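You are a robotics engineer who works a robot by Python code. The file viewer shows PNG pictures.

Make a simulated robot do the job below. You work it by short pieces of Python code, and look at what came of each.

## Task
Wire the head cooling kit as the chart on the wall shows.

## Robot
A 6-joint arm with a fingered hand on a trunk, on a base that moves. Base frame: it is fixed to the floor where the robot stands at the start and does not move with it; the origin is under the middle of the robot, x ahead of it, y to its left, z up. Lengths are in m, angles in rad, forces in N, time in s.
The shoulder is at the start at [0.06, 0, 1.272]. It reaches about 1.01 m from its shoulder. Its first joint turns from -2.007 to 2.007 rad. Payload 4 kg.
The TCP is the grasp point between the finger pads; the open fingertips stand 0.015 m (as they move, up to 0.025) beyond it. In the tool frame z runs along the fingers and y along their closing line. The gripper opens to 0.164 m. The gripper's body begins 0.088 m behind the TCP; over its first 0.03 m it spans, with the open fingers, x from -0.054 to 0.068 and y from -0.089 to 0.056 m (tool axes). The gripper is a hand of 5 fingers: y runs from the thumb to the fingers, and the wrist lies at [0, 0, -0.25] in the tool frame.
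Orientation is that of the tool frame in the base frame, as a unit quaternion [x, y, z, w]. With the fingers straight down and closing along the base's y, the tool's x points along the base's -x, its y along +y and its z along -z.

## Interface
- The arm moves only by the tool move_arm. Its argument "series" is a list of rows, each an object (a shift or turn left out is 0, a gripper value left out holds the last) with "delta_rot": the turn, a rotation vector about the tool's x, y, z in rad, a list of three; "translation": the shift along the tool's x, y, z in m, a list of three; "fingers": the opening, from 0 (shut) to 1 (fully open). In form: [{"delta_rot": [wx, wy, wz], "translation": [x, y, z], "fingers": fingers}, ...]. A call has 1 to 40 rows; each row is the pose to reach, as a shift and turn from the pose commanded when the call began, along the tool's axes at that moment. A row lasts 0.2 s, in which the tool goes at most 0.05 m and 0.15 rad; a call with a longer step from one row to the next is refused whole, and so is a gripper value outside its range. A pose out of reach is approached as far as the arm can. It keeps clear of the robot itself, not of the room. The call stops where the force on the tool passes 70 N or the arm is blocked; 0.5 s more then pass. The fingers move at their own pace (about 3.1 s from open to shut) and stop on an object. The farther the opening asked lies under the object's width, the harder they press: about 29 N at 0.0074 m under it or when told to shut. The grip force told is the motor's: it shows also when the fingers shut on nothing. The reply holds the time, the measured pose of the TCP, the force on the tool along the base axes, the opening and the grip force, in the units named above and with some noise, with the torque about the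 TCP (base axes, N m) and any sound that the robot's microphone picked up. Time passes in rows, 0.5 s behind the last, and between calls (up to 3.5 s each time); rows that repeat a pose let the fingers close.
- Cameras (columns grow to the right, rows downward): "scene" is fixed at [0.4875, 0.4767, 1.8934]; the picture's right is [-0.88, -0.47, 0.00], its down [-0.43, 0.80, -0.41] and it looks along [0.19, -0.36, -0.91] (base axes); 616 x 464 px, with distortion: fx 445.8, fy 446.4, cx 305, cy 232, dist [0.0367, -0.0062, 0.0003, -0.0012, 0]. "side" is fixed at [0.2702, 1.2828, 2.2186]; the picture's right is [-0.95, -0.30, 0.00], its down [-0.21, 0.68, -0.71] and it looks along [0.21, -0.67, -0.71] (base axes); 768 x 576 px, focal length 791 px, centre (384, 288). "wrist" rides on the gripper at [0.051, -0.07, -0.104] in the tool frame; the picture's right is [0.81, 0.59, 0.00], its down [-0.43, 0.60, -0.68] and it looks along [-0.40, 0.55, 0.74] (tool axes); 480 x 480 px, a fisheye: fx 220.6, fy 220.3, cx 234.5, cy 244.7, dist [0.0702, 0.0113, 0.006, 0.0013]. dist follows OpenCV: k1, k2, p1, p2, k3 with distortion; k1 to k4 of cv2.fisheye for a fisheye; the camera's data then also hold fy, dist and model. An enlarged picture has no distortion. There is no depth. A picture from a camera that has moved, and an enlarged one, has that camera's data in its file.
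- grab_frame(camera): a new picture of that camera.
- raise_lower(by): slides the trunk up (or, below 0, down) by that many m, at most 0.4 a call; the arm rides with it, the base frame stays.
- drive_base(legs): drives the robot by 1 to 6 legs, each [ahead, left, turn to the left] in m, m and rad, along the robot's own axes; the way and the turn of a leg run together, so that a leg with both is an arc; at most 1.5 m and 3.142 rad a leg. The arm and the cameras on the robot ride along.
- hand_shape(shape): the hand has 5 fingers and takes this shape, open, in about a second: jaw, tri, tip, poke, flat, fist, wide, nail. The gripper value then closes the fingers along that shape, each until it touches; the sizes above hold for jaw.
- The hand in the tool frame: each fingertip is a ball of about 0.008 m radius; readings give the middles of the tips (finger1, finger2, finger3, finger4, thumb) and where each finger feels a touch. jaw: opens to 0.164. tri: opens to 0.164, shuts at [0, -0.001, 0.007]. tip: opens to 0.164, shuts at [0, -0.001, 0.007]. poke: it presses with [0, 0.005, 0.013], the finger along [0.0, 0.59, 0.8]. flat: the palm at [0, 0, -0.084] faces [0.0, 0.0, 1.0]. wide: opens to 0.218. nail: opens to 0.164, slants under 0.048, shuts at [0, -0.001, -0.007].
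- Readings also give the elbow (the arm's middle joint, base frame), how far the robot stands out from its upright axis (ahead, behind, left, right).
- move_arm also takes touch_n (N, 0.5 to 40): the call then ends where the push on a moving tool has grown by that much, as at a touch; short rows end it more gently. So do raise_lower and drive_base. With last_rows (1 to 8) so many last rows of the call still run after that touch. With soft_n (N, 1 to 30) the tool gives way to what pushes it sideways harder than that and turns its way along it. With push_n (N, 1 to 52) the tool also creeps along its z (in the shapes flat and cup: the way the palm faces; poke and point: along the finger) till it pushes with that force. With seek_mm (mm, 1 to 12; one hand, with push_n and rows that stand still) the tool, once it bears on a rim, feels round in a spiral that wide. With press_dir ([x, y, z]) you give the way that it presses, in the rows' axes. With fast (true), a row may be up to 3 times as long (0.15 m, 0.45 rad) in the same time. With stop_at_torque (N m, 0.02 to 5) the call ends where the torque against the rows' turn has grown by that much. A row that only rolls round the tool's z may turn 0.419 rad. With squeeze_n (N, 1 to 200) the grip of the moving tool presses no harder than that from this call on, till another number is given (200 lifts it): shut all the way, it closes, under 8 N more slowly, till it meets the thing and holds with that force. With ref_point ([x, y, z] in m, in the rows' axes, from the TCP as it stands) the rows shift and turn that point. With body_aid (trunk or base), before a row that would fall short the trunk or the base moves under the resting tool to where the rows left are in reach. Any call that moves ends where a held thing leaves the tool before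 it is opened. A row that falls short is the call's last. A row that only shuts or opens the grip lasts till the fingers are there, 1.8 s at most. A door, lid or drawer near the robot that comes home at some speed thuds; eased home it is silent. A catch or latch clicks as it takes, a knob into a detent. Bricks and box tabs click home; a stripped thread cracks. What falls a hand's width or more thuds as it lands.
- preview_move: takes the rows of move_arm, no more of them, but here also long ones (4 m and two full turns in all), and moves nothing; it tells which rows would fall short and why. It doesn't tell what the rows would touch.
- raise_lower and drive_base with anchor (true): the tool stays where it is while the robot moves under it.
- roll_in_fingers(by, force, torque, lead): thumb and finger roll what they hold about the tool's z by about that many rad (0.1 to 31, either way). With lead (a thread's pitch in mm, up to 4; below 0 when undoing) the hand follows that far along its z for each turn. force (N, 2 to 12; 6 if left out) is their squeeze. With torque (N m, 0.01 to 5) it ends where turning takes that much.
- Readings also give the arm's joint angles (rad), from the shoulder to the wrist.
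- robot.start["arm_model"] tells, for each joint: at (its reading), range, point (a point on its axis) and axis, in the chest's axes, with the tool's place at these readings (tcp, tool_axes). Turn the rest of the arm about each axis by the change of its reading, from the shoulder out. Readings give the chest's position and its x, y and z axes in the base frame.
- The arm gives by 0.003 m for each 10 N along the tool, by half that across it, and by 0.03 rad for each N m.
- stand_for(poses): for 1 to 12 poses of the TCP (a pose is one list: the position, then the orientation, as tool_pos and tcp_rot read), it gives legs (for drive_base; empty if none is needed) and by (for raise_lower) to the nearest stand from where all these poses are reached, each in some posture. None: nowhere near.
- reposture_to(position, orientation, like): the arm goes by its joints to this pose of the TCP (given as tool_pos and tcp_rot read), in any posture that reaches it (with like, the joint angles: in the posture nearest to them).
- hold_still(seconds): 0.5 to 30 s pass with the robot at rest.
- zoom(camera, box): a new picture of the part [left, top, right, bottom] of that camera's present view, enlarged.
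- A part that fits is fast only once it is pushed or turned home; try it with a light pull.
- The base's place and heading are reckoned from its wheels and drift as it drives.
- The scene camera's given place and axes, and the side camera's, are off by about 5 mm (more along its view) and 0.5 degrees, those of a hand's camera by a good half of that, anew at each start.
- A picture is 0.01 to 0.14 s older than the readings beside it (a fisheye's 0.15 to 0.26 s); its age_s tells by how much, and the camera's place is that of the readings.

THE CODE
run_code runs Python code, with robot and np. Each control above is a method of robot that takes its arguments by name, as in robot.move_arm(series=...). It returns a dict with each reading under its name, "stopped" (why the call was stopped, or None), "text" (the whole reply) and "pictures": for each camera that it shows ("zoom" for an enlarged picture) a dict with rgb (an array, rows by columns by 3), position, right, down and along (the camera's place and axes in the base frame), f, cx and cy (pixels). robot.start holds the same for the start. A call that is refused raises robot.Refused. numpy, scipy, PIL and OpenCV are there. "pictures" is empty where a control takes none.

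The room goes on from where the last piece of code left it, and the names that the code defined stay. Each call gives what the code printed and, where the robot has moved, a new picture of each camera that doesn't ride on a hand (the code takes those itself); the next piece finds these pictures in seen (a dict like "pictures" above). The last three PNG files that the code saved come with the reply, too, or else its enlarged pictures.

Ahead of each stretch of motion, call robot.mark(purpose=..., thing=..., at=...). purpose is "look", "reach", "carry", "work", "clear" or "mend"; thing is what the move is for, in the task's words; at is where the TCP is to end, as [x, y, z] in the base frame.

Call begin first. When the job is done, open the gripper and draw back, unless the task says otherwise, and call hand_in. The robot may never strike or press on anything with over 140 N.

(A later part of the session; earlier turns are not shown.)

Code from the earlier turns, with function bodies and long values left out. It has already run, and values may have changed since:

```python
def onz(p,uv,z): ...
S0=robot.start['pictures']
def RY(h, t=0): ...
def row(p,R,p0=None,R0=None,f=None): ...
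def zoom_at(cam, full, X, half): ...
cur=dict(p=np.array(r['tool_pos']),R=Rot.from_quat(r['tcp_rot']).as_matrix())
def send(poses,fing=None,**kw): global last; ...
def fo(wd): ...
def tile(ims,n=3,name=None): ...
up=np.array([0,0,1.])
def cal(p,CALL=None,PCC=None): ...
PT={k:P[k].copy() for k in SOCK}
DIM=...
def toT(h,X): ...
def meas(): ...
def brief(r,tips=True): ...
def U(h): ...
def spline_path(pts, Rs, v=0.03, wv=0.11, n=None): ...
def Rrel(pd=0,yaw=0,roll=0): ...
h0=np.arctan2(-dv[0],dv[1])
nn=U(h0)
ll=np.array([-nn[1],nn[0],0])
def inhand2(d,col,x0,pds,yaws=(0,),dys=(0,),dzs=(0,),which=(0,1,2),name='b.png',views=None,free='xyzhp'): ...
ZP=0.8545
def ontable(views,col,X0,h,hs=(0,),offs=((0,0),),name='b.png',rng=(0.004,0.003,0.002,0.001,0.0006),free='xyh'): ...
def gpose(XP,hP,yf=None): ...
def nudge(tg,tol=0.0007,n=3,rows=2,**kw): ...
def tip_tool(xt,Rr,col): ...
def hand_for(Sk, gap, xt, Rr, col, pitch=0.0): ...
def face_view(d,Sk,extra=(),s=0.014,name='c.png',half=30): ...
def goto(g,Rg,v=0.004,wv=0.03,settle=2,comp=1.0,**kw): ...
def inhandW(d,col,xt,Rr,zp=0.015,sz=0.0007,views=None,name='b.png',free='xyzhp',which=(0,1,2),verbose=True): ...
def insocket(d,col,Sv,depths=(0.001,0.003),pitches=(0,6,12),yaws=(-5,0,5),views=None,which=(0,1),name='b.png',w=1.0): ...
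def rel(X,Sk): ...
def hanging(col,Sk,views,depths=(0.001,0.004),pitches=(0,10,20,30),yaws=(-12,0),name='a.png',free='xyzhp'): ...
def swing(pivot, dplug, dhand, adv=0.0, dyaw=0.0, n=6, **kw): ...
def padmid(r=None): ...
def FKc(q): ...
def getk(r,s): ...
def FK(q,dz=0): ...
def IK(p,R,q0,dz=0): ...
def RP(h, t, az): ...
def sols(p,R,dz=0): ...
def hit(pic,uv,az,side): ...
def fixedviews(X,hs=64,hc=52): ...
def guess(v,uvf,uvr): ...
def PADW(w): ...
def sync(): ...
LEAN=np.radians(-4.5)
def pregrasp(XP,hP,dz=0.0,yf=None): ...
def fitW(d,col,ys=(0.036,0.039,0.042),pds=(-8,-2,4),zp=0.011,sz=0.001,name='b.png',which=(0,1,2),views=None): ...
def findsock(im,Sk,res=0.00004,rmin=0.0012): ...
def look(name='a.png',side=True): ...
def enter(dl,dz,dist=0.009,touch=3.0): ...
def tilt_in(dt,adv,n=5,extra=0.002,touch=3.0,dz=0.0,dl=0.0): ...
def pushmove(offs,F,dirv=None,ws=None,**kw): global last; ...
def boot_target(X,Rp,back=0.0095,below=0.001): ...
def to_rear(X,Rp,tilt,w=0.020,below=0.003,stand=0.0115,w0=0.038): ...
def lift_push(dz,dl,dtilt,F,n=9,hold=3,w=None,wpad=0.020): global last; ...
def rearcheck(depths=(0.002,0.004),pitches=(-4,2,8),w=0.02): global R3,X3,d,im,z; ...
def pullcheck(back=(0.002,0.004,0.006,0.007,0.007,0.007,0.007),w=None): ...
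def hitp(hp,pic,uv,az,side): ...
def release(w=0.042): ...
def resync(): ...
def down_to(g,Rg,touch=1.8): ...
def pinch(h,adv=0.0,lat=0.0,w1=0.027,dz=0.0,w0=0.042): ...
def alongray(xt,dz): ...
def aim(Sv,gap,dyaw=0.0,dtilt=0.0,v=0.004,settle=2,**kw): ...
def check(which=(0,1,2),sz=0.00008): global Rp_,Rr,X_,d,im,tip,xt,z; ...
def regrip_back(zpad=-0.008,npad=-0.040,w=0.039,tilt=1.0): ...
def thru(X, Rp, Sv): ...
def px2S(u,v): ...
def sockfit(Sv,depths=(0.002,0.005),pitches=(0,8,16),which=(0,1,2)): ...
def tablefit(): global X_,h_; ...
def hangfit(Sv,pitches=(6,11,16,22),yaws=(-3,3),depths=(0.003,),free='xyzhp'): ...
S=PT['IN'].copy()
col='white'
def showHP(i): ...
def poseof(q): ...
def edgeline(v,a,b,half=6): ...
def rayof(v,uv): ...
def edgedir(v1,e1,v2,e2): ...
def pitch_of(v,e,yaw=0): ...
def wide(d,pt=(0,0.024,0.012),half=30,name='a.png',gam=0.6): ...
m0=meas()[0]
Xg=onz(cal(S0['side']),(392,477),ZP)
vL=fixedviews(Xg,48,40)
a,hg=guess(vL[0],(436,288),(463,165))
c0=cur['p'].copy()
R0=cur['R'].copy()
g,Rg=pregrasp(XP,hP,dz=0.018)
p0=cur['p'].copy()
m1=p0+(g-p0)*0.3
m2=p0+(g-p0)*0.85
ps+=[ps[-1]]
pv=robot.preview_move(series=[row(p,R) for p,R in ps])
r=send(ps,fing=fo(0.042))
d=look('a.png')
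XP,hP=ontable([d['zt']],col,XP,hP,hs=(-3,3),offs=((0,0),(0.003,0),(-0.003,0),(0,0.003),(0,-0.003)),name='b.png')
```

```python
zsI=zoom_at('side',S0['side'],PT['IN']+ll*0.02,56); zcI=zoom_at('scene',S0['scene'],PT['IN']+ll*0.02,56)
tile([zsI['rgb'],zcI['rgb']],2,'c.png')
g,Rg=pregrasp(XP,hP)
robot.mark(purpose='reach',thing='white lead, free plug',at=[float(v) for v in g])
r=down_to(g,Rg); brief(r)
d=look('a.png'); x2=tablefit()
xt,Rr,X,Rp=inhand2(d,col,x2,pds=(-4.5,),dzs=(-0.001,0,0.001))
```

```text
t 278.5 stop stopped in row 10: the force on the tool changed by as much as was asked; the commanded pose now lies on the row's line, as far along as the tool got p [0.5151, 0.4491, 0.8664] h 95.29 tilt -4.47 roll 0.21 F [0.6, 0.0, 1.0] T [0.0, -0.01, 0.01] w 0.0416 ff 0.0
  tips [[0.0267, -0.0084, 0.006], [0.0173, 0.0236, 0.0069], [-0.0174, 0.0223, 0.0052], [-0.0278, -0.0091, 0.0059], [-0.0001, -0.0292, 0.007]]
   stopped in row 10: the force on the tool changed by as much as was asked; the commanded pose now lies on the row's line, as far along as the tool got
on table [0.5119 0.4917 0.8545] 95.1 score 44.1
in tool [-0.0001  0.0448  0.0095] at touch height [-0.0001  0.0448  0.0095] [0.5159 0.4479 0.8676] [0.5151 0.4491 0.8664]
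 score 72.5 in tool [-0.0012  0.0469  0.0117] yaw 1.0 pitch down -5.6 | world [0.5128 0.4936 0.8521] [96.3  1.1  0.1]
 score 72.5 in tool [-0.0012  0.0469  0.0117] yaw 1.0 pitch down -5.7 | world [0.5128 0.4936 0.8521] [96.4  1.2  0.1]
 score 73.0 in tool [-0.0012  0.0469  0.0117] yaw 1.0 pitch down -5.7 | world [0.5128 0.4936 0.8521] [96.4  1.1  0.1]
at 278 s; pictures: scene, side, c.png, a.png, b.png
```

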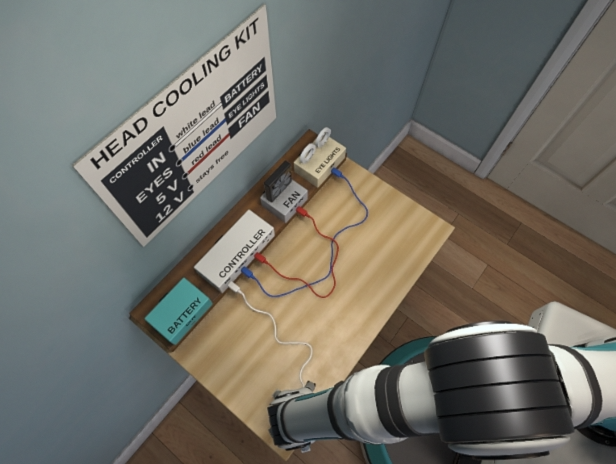

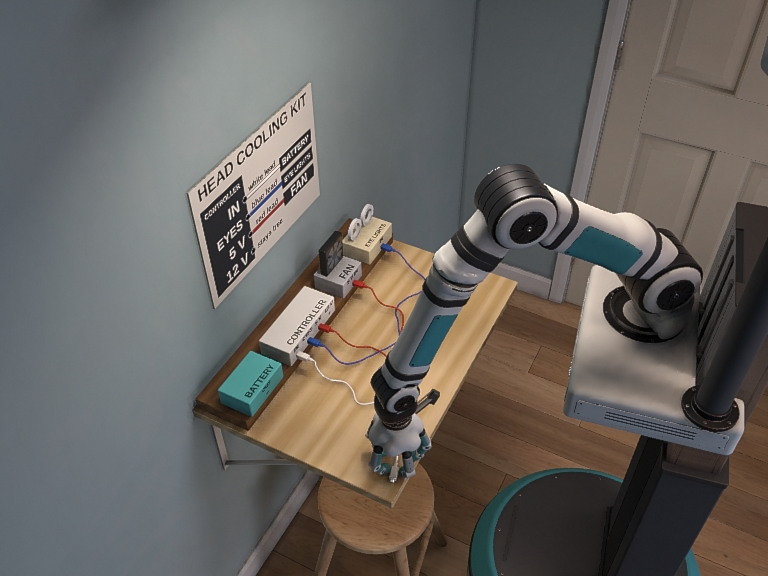

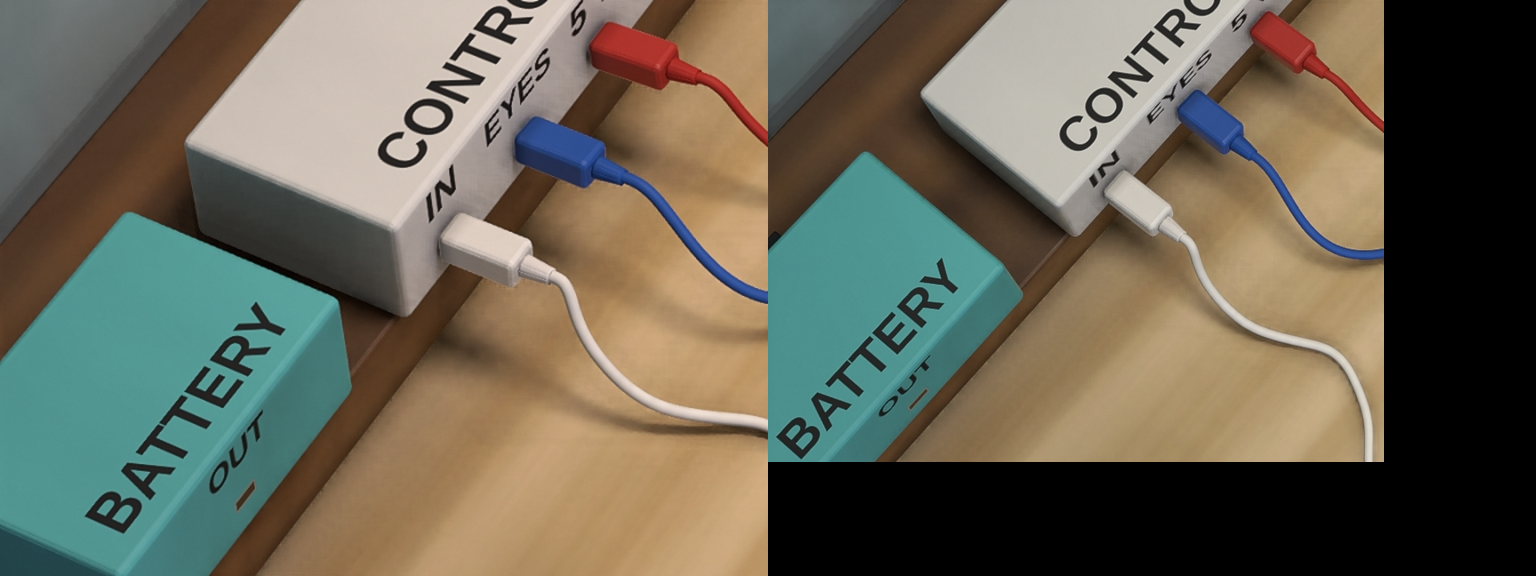

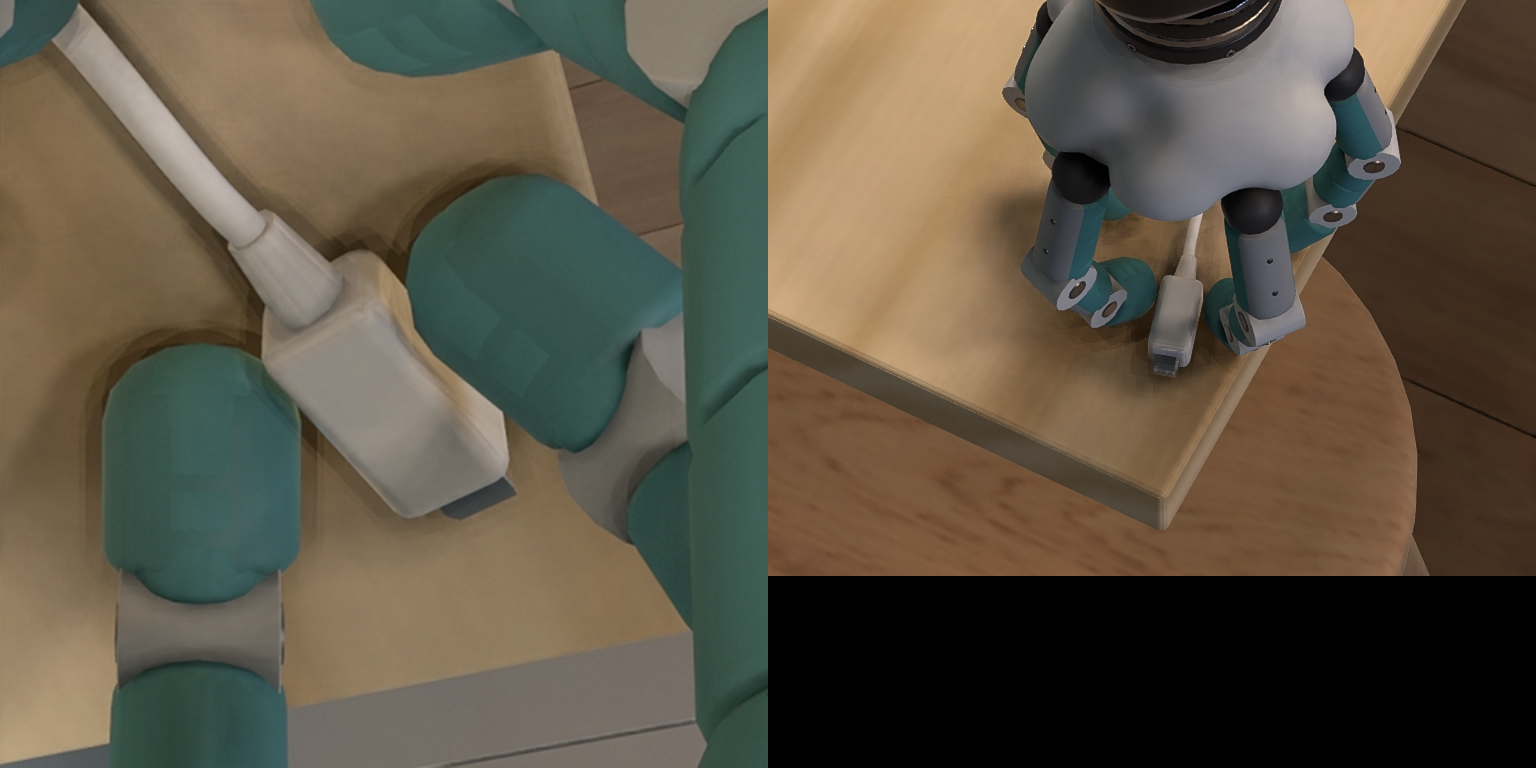

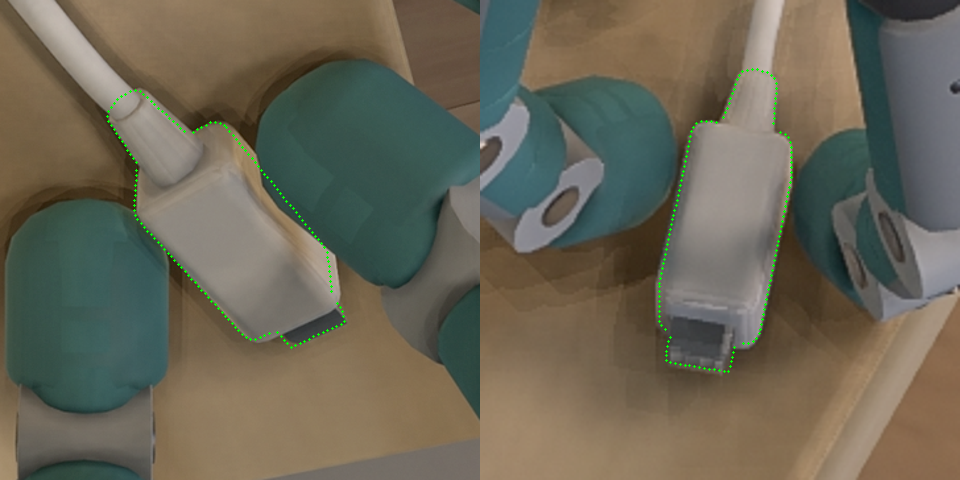

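```python
robot.mark(purpose='reach',thing='white lead, free plug (pinch)',at=[float(v) for v in cur['p']])
r=pinch(hP,adv=-0.0005,lat=0.0,dz=-0.0002); brief(r)
d=look('a.png')
xt,Rr,X,Rp=fitW(d,col,ys=(0.038,0.040),pds=(-8,-4),zp=0.0112,sz=0.0002)
```

```text
t 280.5 stop None p [0.515, 0.4482, 0.8675] h 95.28 tilt -4.47 roll 0.09 F [-0.1, -0.2, 3.2] T [0.03, 0.06, 0.02] w 0.0267 ff 0.1
  tips [[0.0203, -0.0059, 0.0064], [0.014, 0.0186, 0.0079], [-0.014, 0.0196, 0.0078], [-0.0194, -0.0067, 0.0069], [-0.0004, -0.0256, 0.0083]]
   mean force: [0.15, 0.2, 0.61]
   touch: [-, [0.0089, 0.0212, 0.0142], [-0.009, 0.0209, 0.0152], -, -]
 score 9.7 in tool [-0.001   0.0367  0.0089] yaw -2.8 pitch down -6.9 | world hpr [92.6  2.4  0.3] tip [-0.3121  0.1531 -0.0393]
 score 16.2 in tool [-0.0014  0.035   0.0099] yaw -4.4 pitch down -4.4 | world hpr [91.  -0.2  0.5] tip [-0.311   0.1516 -0.0405]
 score 17.6 in tool [-0.0009  0.0342  0.0091] yaw -2.8 pitch down -7.5 | world hpr [92.5  2.9  0.4] tip [-0.3115  0.1507 -0.0392]
at 281 s; pictures: scene, side, a.png, b.png
```

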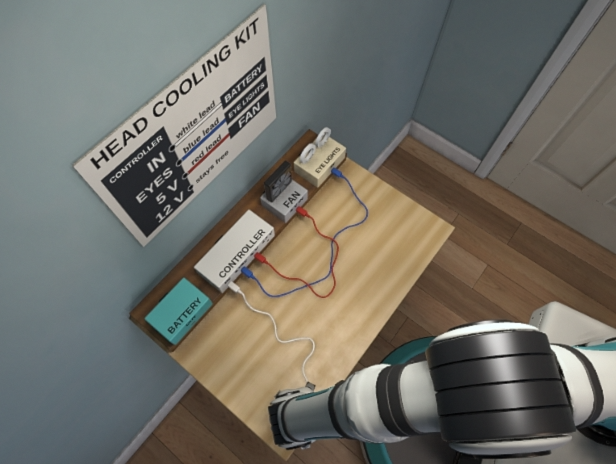

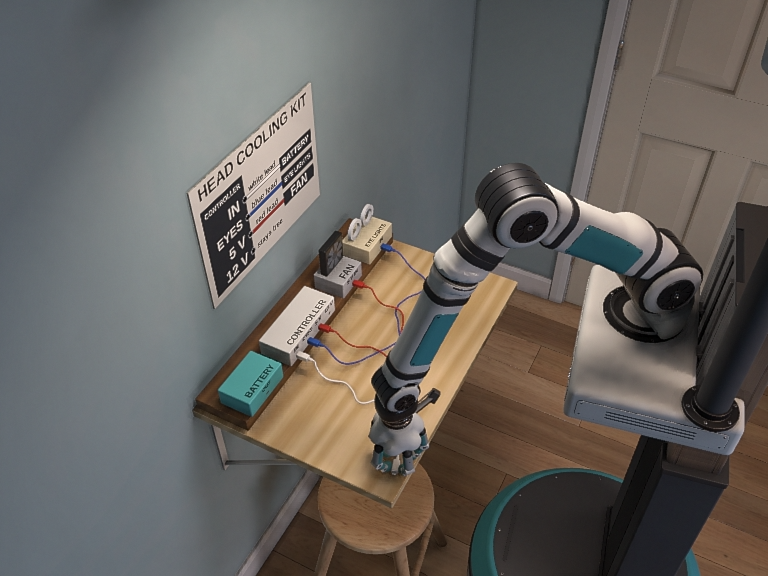

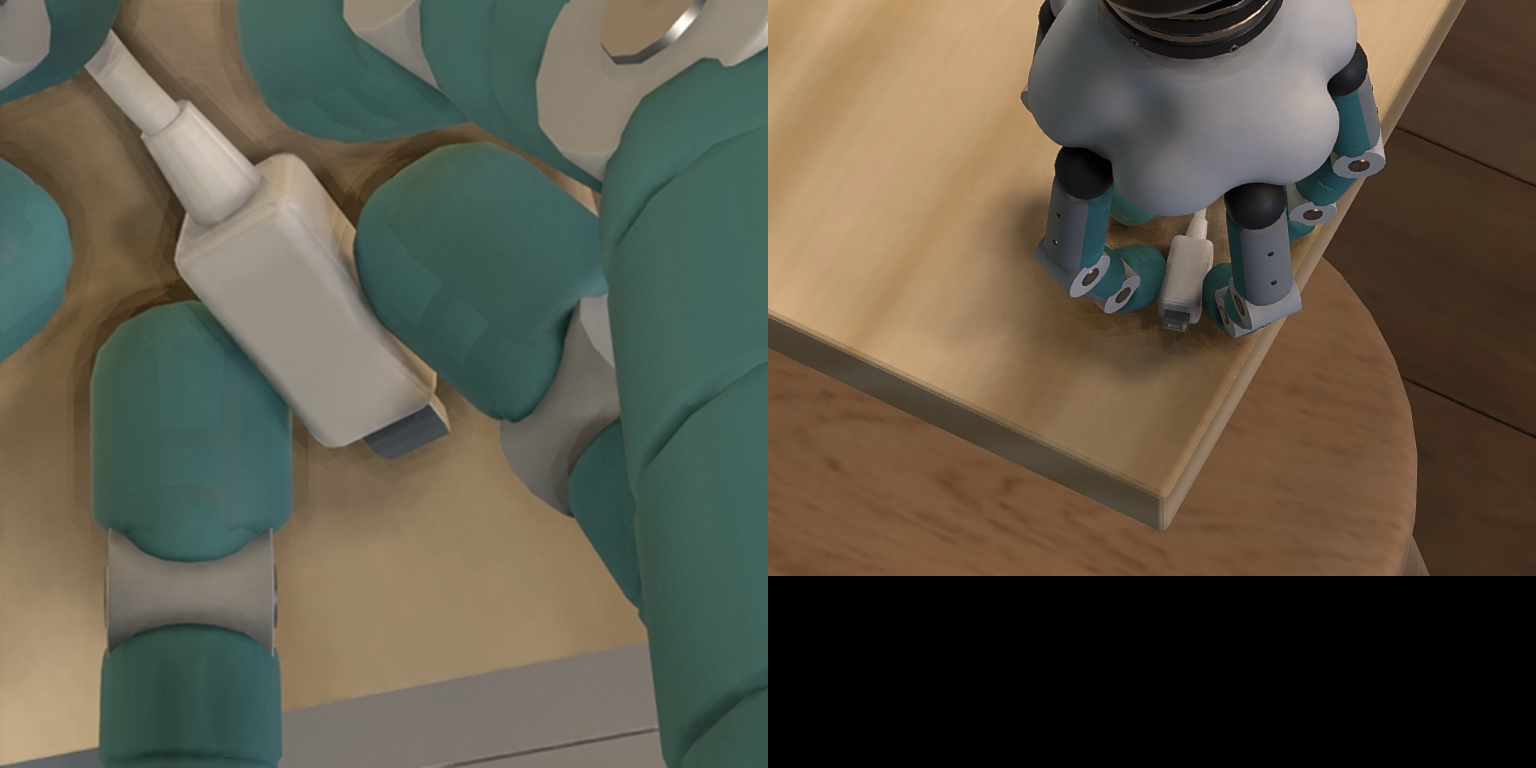

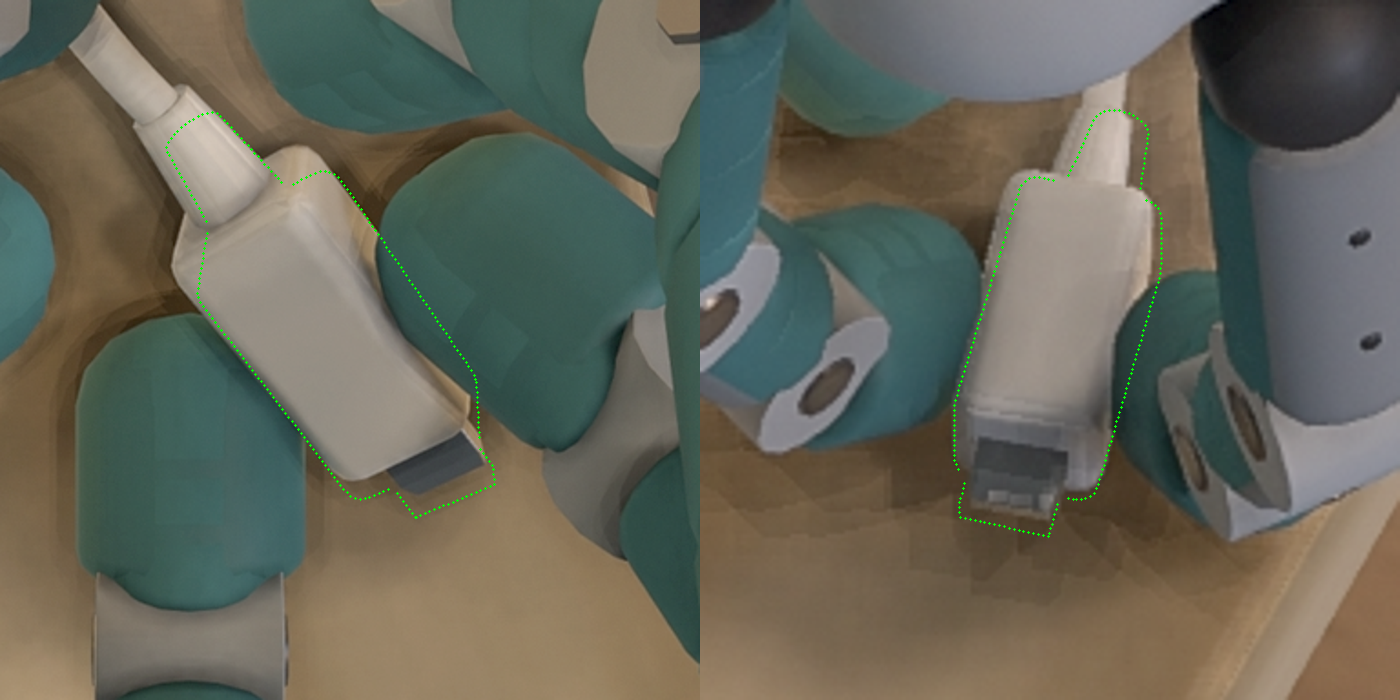

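```python
X_,h_=ontable([d['zt']],col,XP-U(hP)*0.014,hP,hs=(-3,0,3),offs=((0,0),(0.002,0),(-0.002,0),(0,0.002),(0,-0.002)),name='b.png')
x=toT(d,X_); x2=alongray(x,0.0105-x[2]); print(x,x2)
xt,Rr,X,Rp=inhand2(d,col,x2,pds=(-8,-4.5),dzs=(-0.001,0,0.001),name='c.png')
zc=zoom_at('scene',S0['scene'],np.array([0.58,0.33,0.85]),90); zs=zoom_at('side',S0['side'],np.array([0.58,0.36,0.85]),110); tile([zs['rgb'],zc['rgb']],2,'a.png')
```

```text
on table [0.5144 0.4778 0.8545] 92.2 score 32.2
[-0.0013  0.0311  0.0109] [-0.0011  0.0307  0.0105]
 score 58.2 in tool [-0.0009  0.0319  0.0098] yaw 0.9 pitch down -11.2 | world [0.5139 0.4786 0.8555] [96.2  6.7  0.2]
 score 58.7 in tool [-0.001   0.0319  0.0099] yaw -0.0 pitch down -12.3 | world [0.514  0.4785 0.8555] [95.3  7.8  0.2]
 score 58.7 in tool [-0.001   0.0319  0.0099] yaw 0.0 pitch down -12.4 | world [0.514  0.4785 0.8555] [95.4  7.8  0.2]
at 281 s; pictures: b.png, c.png, a.png
```

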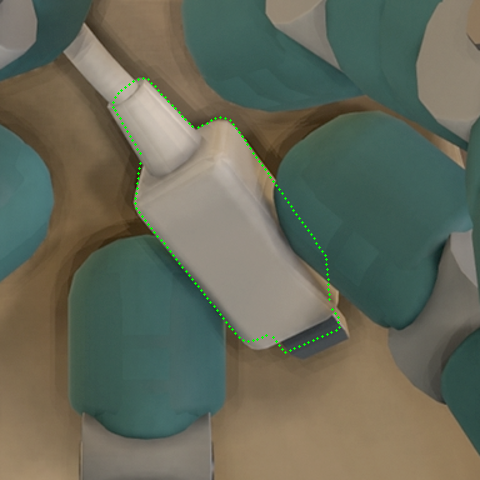

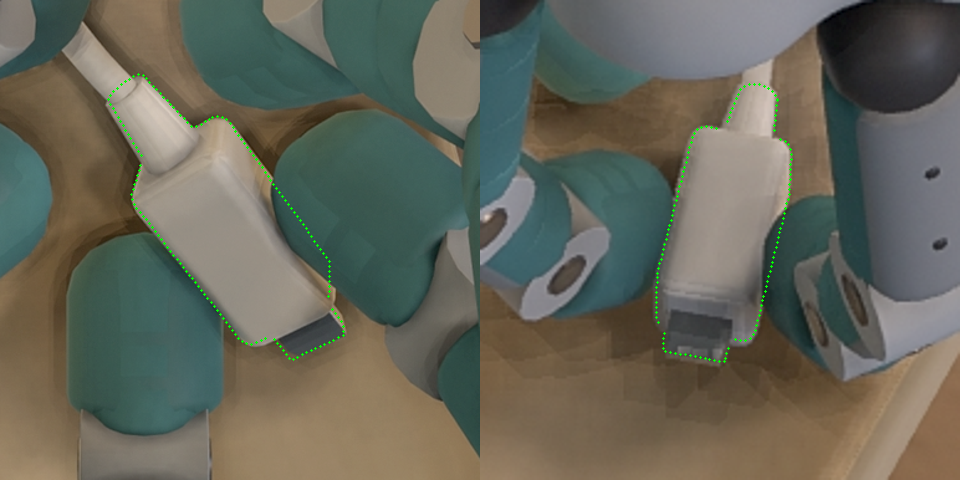

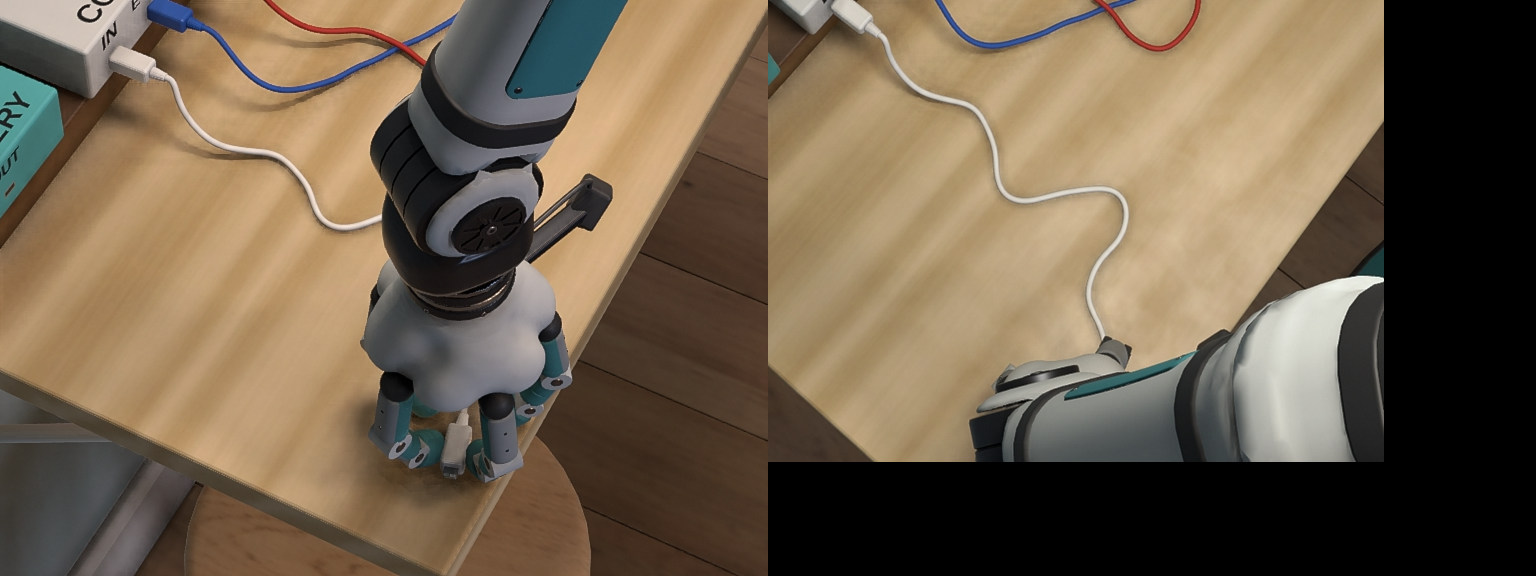

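```python
hP=np.radians(95.0)
robot.mark(purpose='mend',thing='white lead, free plug (grip anew nearer its rear)',at=[float(v) for v in meas()[0]-U(hP)*0.013])
c0=cur['p'].copy(); R0=cur['R'].copy(); lf=np.cross(up,U(hP))
ps=[(c0+up*z_-U(hP)*b_-lf*0.0008*b_/0.013,R0) for z_,b_ in ((0.001,0),(0.003,0.002),(0.0035,0.007),(0.003,0.0115),(0.0025,0.013),(0.0025,0.013))]
r=send(ps,fing=[fo(w) for w in (0.036,0.042,0.042,0.042,0.042,0.042)]); brief(r)
d=look('a.png')
XP,hP=ontable([d['zt']],col,X_,hP,hs=(-3,0,3),offs=((0,0),(0.003,0),(-0.003,0),(0,0.003),(0,-0.003)),name='b.png')
x=toT(d,XP); print(x,d['rd']['p'],d['rd0']['p'])
```

```text
t 281.9 stop None p [0.517, 0.4348, 0.8683] h 95.29 tilt -4.47 roll 0.21 F [-0.2, 0.5, -0.3] T [0.01, 0.0, 0.02] w 0.0407 ff 0.0
  tips [[0.0266, -0.0091, 0.007], [0.0172, 0.0244, 0.0074], [-0.0163, 0.0244, 0.0074], [-0.0277, -0.0093, 0.0066], [0.0, -0.0288, 0.0064]]
on table [0.5115 0.4814 0.8545] 96.7 score 47.4
[0.0016 0.0467 0.0099] [0.5174 0.436  0.868 ] [0.517  0.4348 0.8683]
at 282 s; pictures: scene, side, a.png, b.png
```

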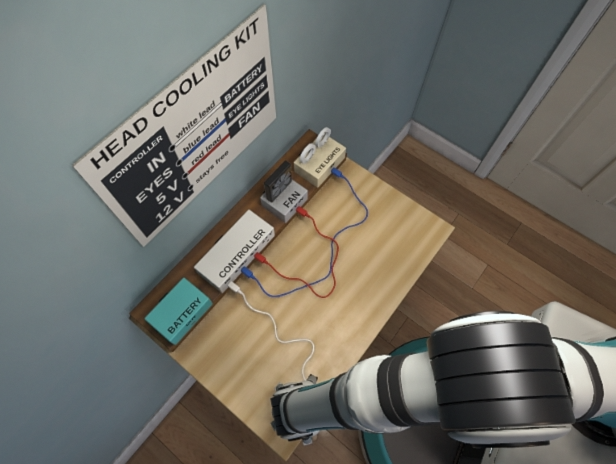

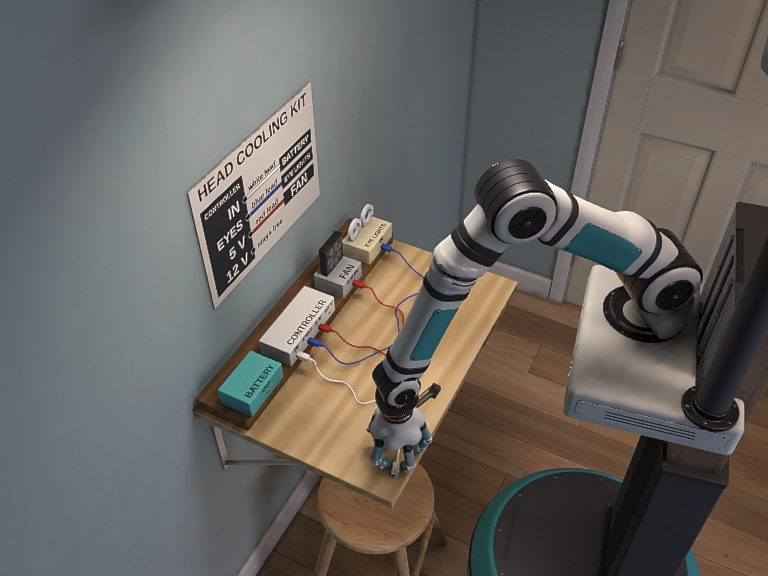

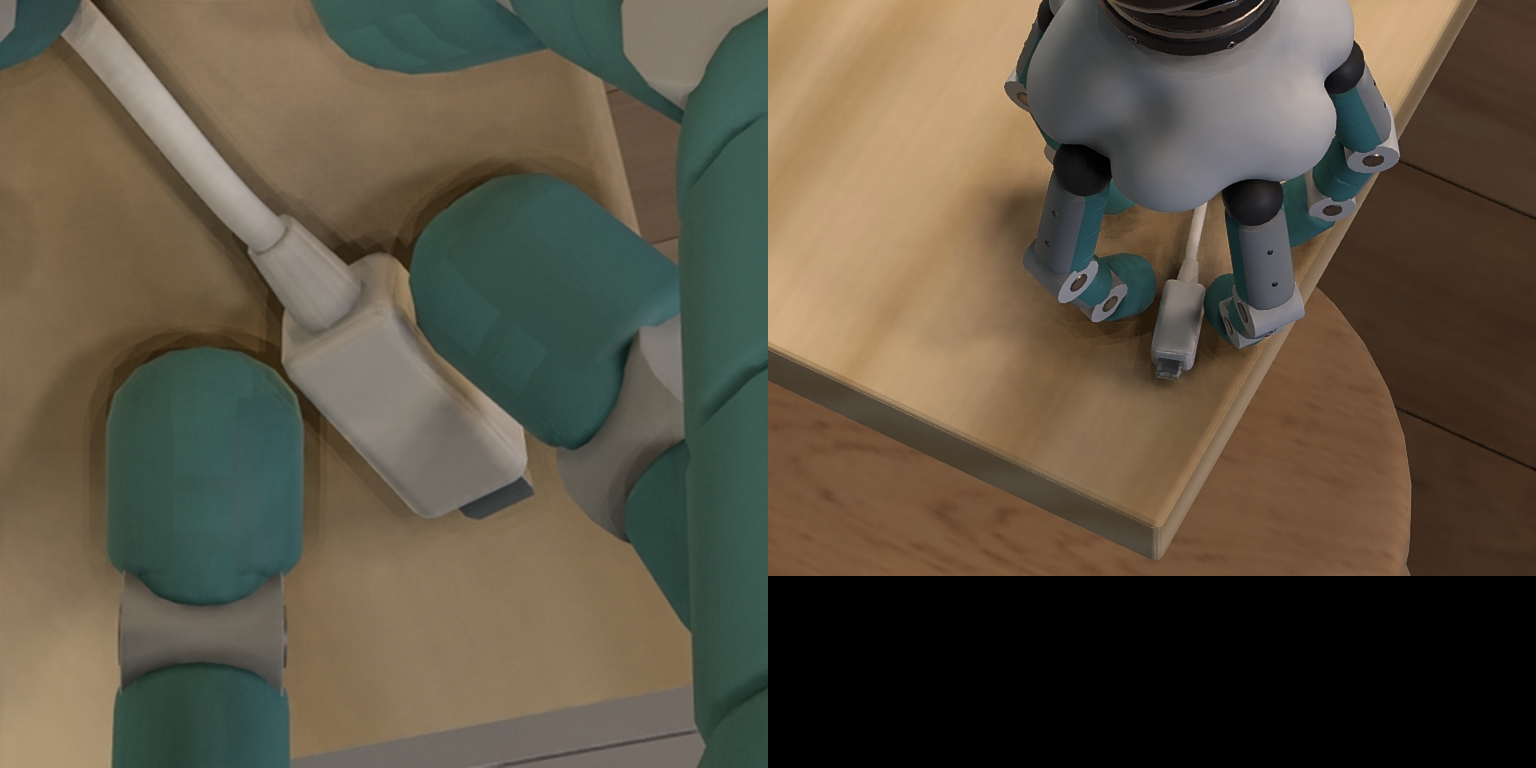

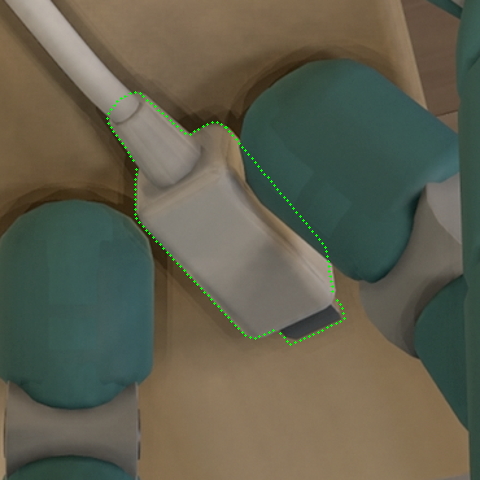

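```python
robot.mark(purpose='mend',thing='white lead, free plug (pinch)',at=[float(v) for v in meas()[0]+U(hP)*0.0013])
c0=cur['p'].copy(); R0=cur['R'].copy(); o=U(hP)*0.0013+np.cross(up,U(hP))*0.001-up*0.0003
ws=[0.042,0.042,0.0385,0.035,0.031,0.027,0.027]
r=send([(c0+o,R0) for w in ws],fing=[fo(w) for w in ws]); brief(r)
d=look('a.png')
xt,Rr,X,Rp=fitW(d,col,ys=(0.036,0.038,0.040,0.042),pds=(-8,-4),zp=0.0115,sz=0.0002)
```

```text
t 284.5 stop None p [0.5155, 0.4379, 0.8694] h 95.29 tilt -4.58 roll 0.21 F [-0.1, 0.0, 0.1] T [0.02, -0.01, 0.0] w 0.0261 ff 0.1
  tips [[0.0197, -0.0073, 0.006], [0.0148, 0.0202, 0.0082], [-0.013, 0.0202, 0.0082], [-0.0201, -0.0059, 0.0058], [-0.0001, -0.0224, 0.0083]]
   mean force: [-0.1, 0.1, 0.03]
   touch: [-, [0.008, 0.0212, 0.0078], [-0.007, 0.0199, 0.0077], -, -]
 score 35.5 in tool [-0.0001  0.0419  0.0094] yaw 0.0 pitch down -5.1 | world hpr [95.3  0.6  0.1] tip [-0.3119  0.1476 -0.0389]
 score 35.8 in tool [-0.0001  0.0419  0.0093] yaw 0.1 pitch down -5.2 | world hpr [95.4  0.7  0.1] tip [-0.312   0.1476 -0.0389]
 score 40.3 in tool [0.0033 0.0366 0.0038] yaw -0.6 pitch down 0.5 | world hpr [94.7 -4.9  0.1] tip [-0.3139  0.142  -0.0336]
at 285 s; pictures: scene, side, a.png, b.png
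```

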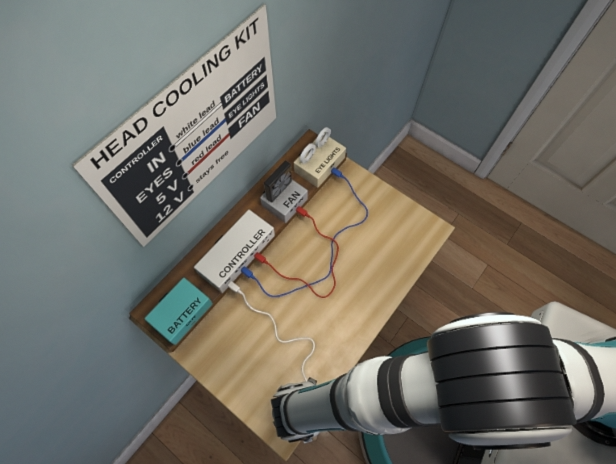

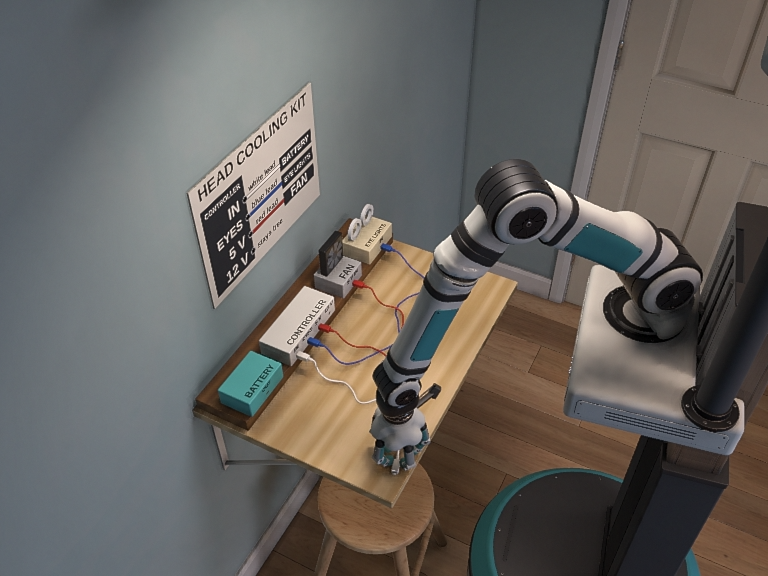

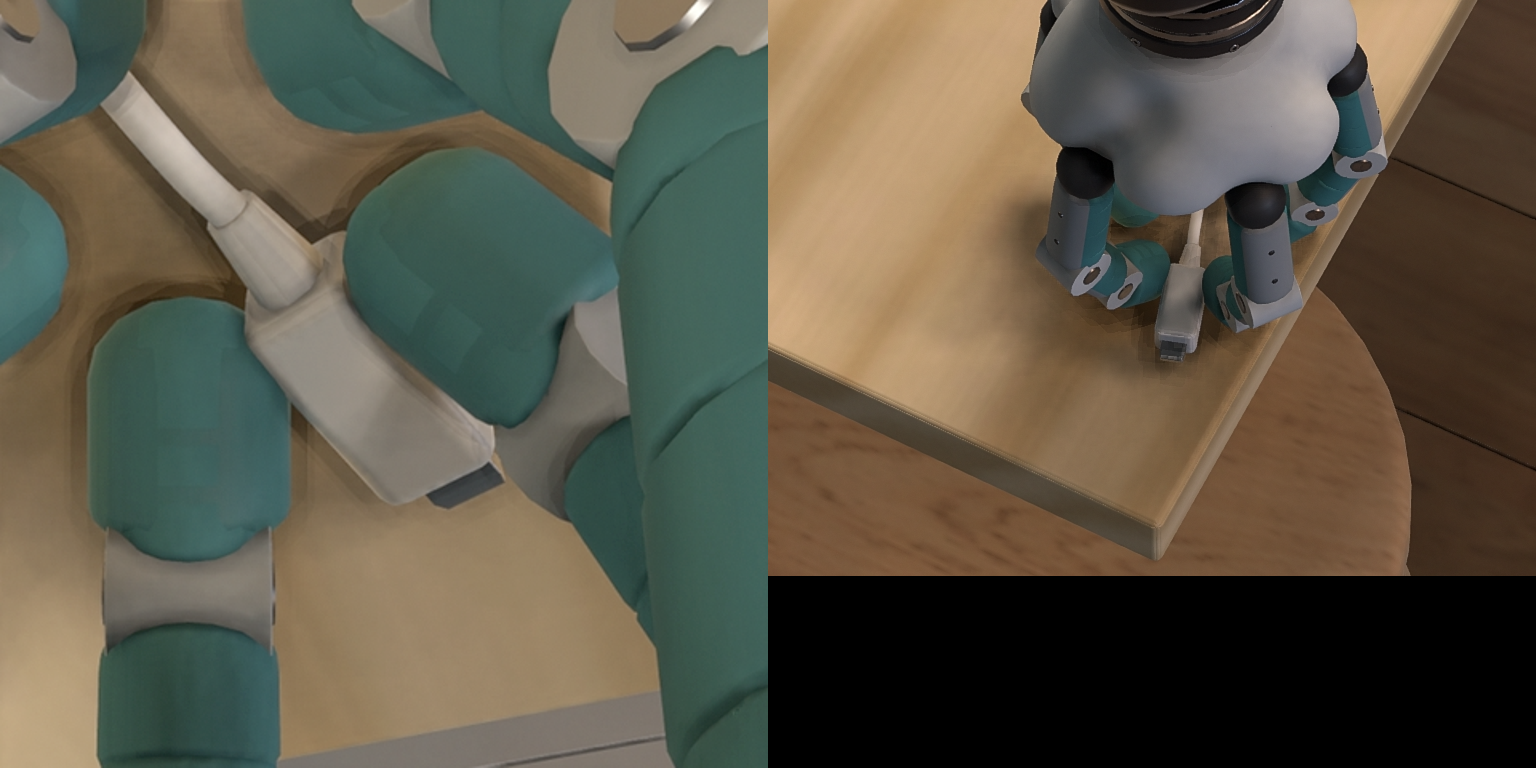

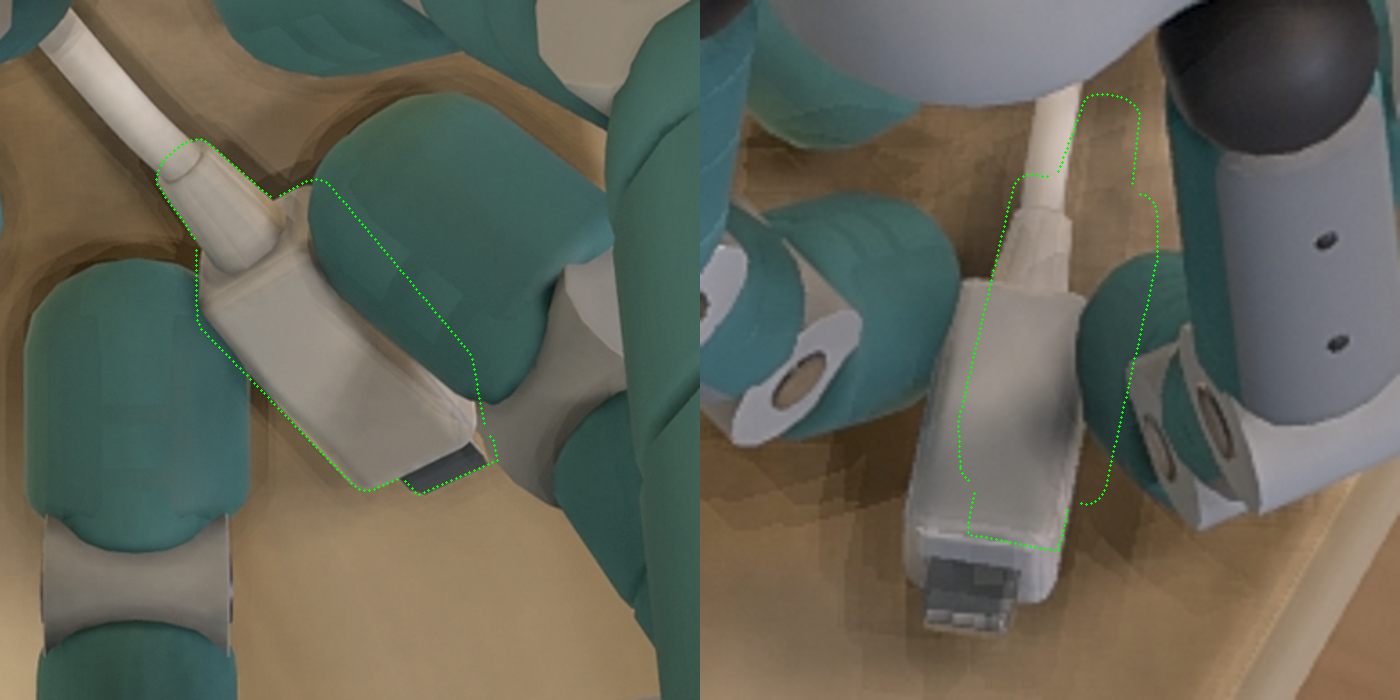

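```python
S=PT['bat'].copy(); col='white'
xt=np.array([-0.0001,0.0412,0.0090]); Rr=Rrel(np.radians(-7),0); pd=np.radians(-7)
tgt,Rt=hand_for(S+up*0.001,0.010,xt,Rr,col,pitch=np.radians(5)-pd)
print(tgt,np.degrees(np.arcsin(Rt[2,1])))
resync()
robot.mark(purpose='carry',thing='white lead, plug to BATTERY OUT',at=[float(v) for v in tgt])
p0=cur['p'].copy(); ht=np.arctan2(Rt[1,1],Rt[0,1]); hP=np.radians(95.3)
a=p0+up*0.020+(tgt-p0)*[0.02,0.0,0]
b=p0+(tgt-p0)*[0.30,0.0,0]+[0,0.004,0]; b[2]=0.915
c=tgt-nn*0.065+ll*0.004; c[2]=0.912
e=tgt-nn*0.020; e[2]=tgt[2]+0.002
ps=spline_path([a,b,c,e,tgt],[RY(hP-0.03,LEAN),RY(hP+(ht-hP)*0.42,np.radians(-1)),RY(hP+(ht-hP)*0.92,np.radians(4)),Rt,Rt],v=0.02,wv=0.09); ps+=[ps[-1]]*2
print(len(ps))
r=send(ps); brief(r)
d=look('a.png')
xt,Rr,X,Rp=fitW(d,col,ys=(0.039,0.041),pds=(-10,-7),zp=0.0117,sz=0.0001)
z,im=face_view(d,S,extra=[X+Rp[:,0]*DIM[col]['pin']])
```

```text
[0.7565 0.4083 0.9005] 5.000000000000001
25
t 290.4 stop None p [0.7568, 0.4094, 0.9018] h -10.14 tilt 5.24 roll -0.35 F [-0.4, -0.1, -0.1] T [0.01, 0.02, 0.02] w 0.0267 ff 0.1
  tips [[0.0197, -0.0073, 0.006], [0.0127, 0.0179, 0.0071], [-0.0136, 0.018, 0.0069], [-0.0201, -0.0059, 0.0058], [-0.0004, -0.0226, 0.0065]]
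   mean force: [0.35, 0.11, -0.17]
   touch: [-, [0.0075, 0.0183, 0.0072], [-0.0073, 0.017, 0.0069], -, -]
 score 29.0 in tool [-0.0001  0.042   0.0098] yaw 0.2 pitch down -4.5 | world hpr [-9.8  9.7 -0.4] tip [-0.0108  0.0004  0.0022]
 score 29.0 in tool [-0.0001  0.042   0.0098] yaw 0.2 pitch down -4.5 | world hpr [-9.8  9.7 -0.4] tip [-0.0108  0.0005  0.0023]
 score 30.5 in tool [0.0012 0.0414 0.0073] yaw 3.3 pitch down -10.6 | world hpr [-6.6 15.8 -1.2] tip [-0.0118  0.0021  0.0054]
at 290 s; pictures: scene, side, a.png, b.png, c.png
```

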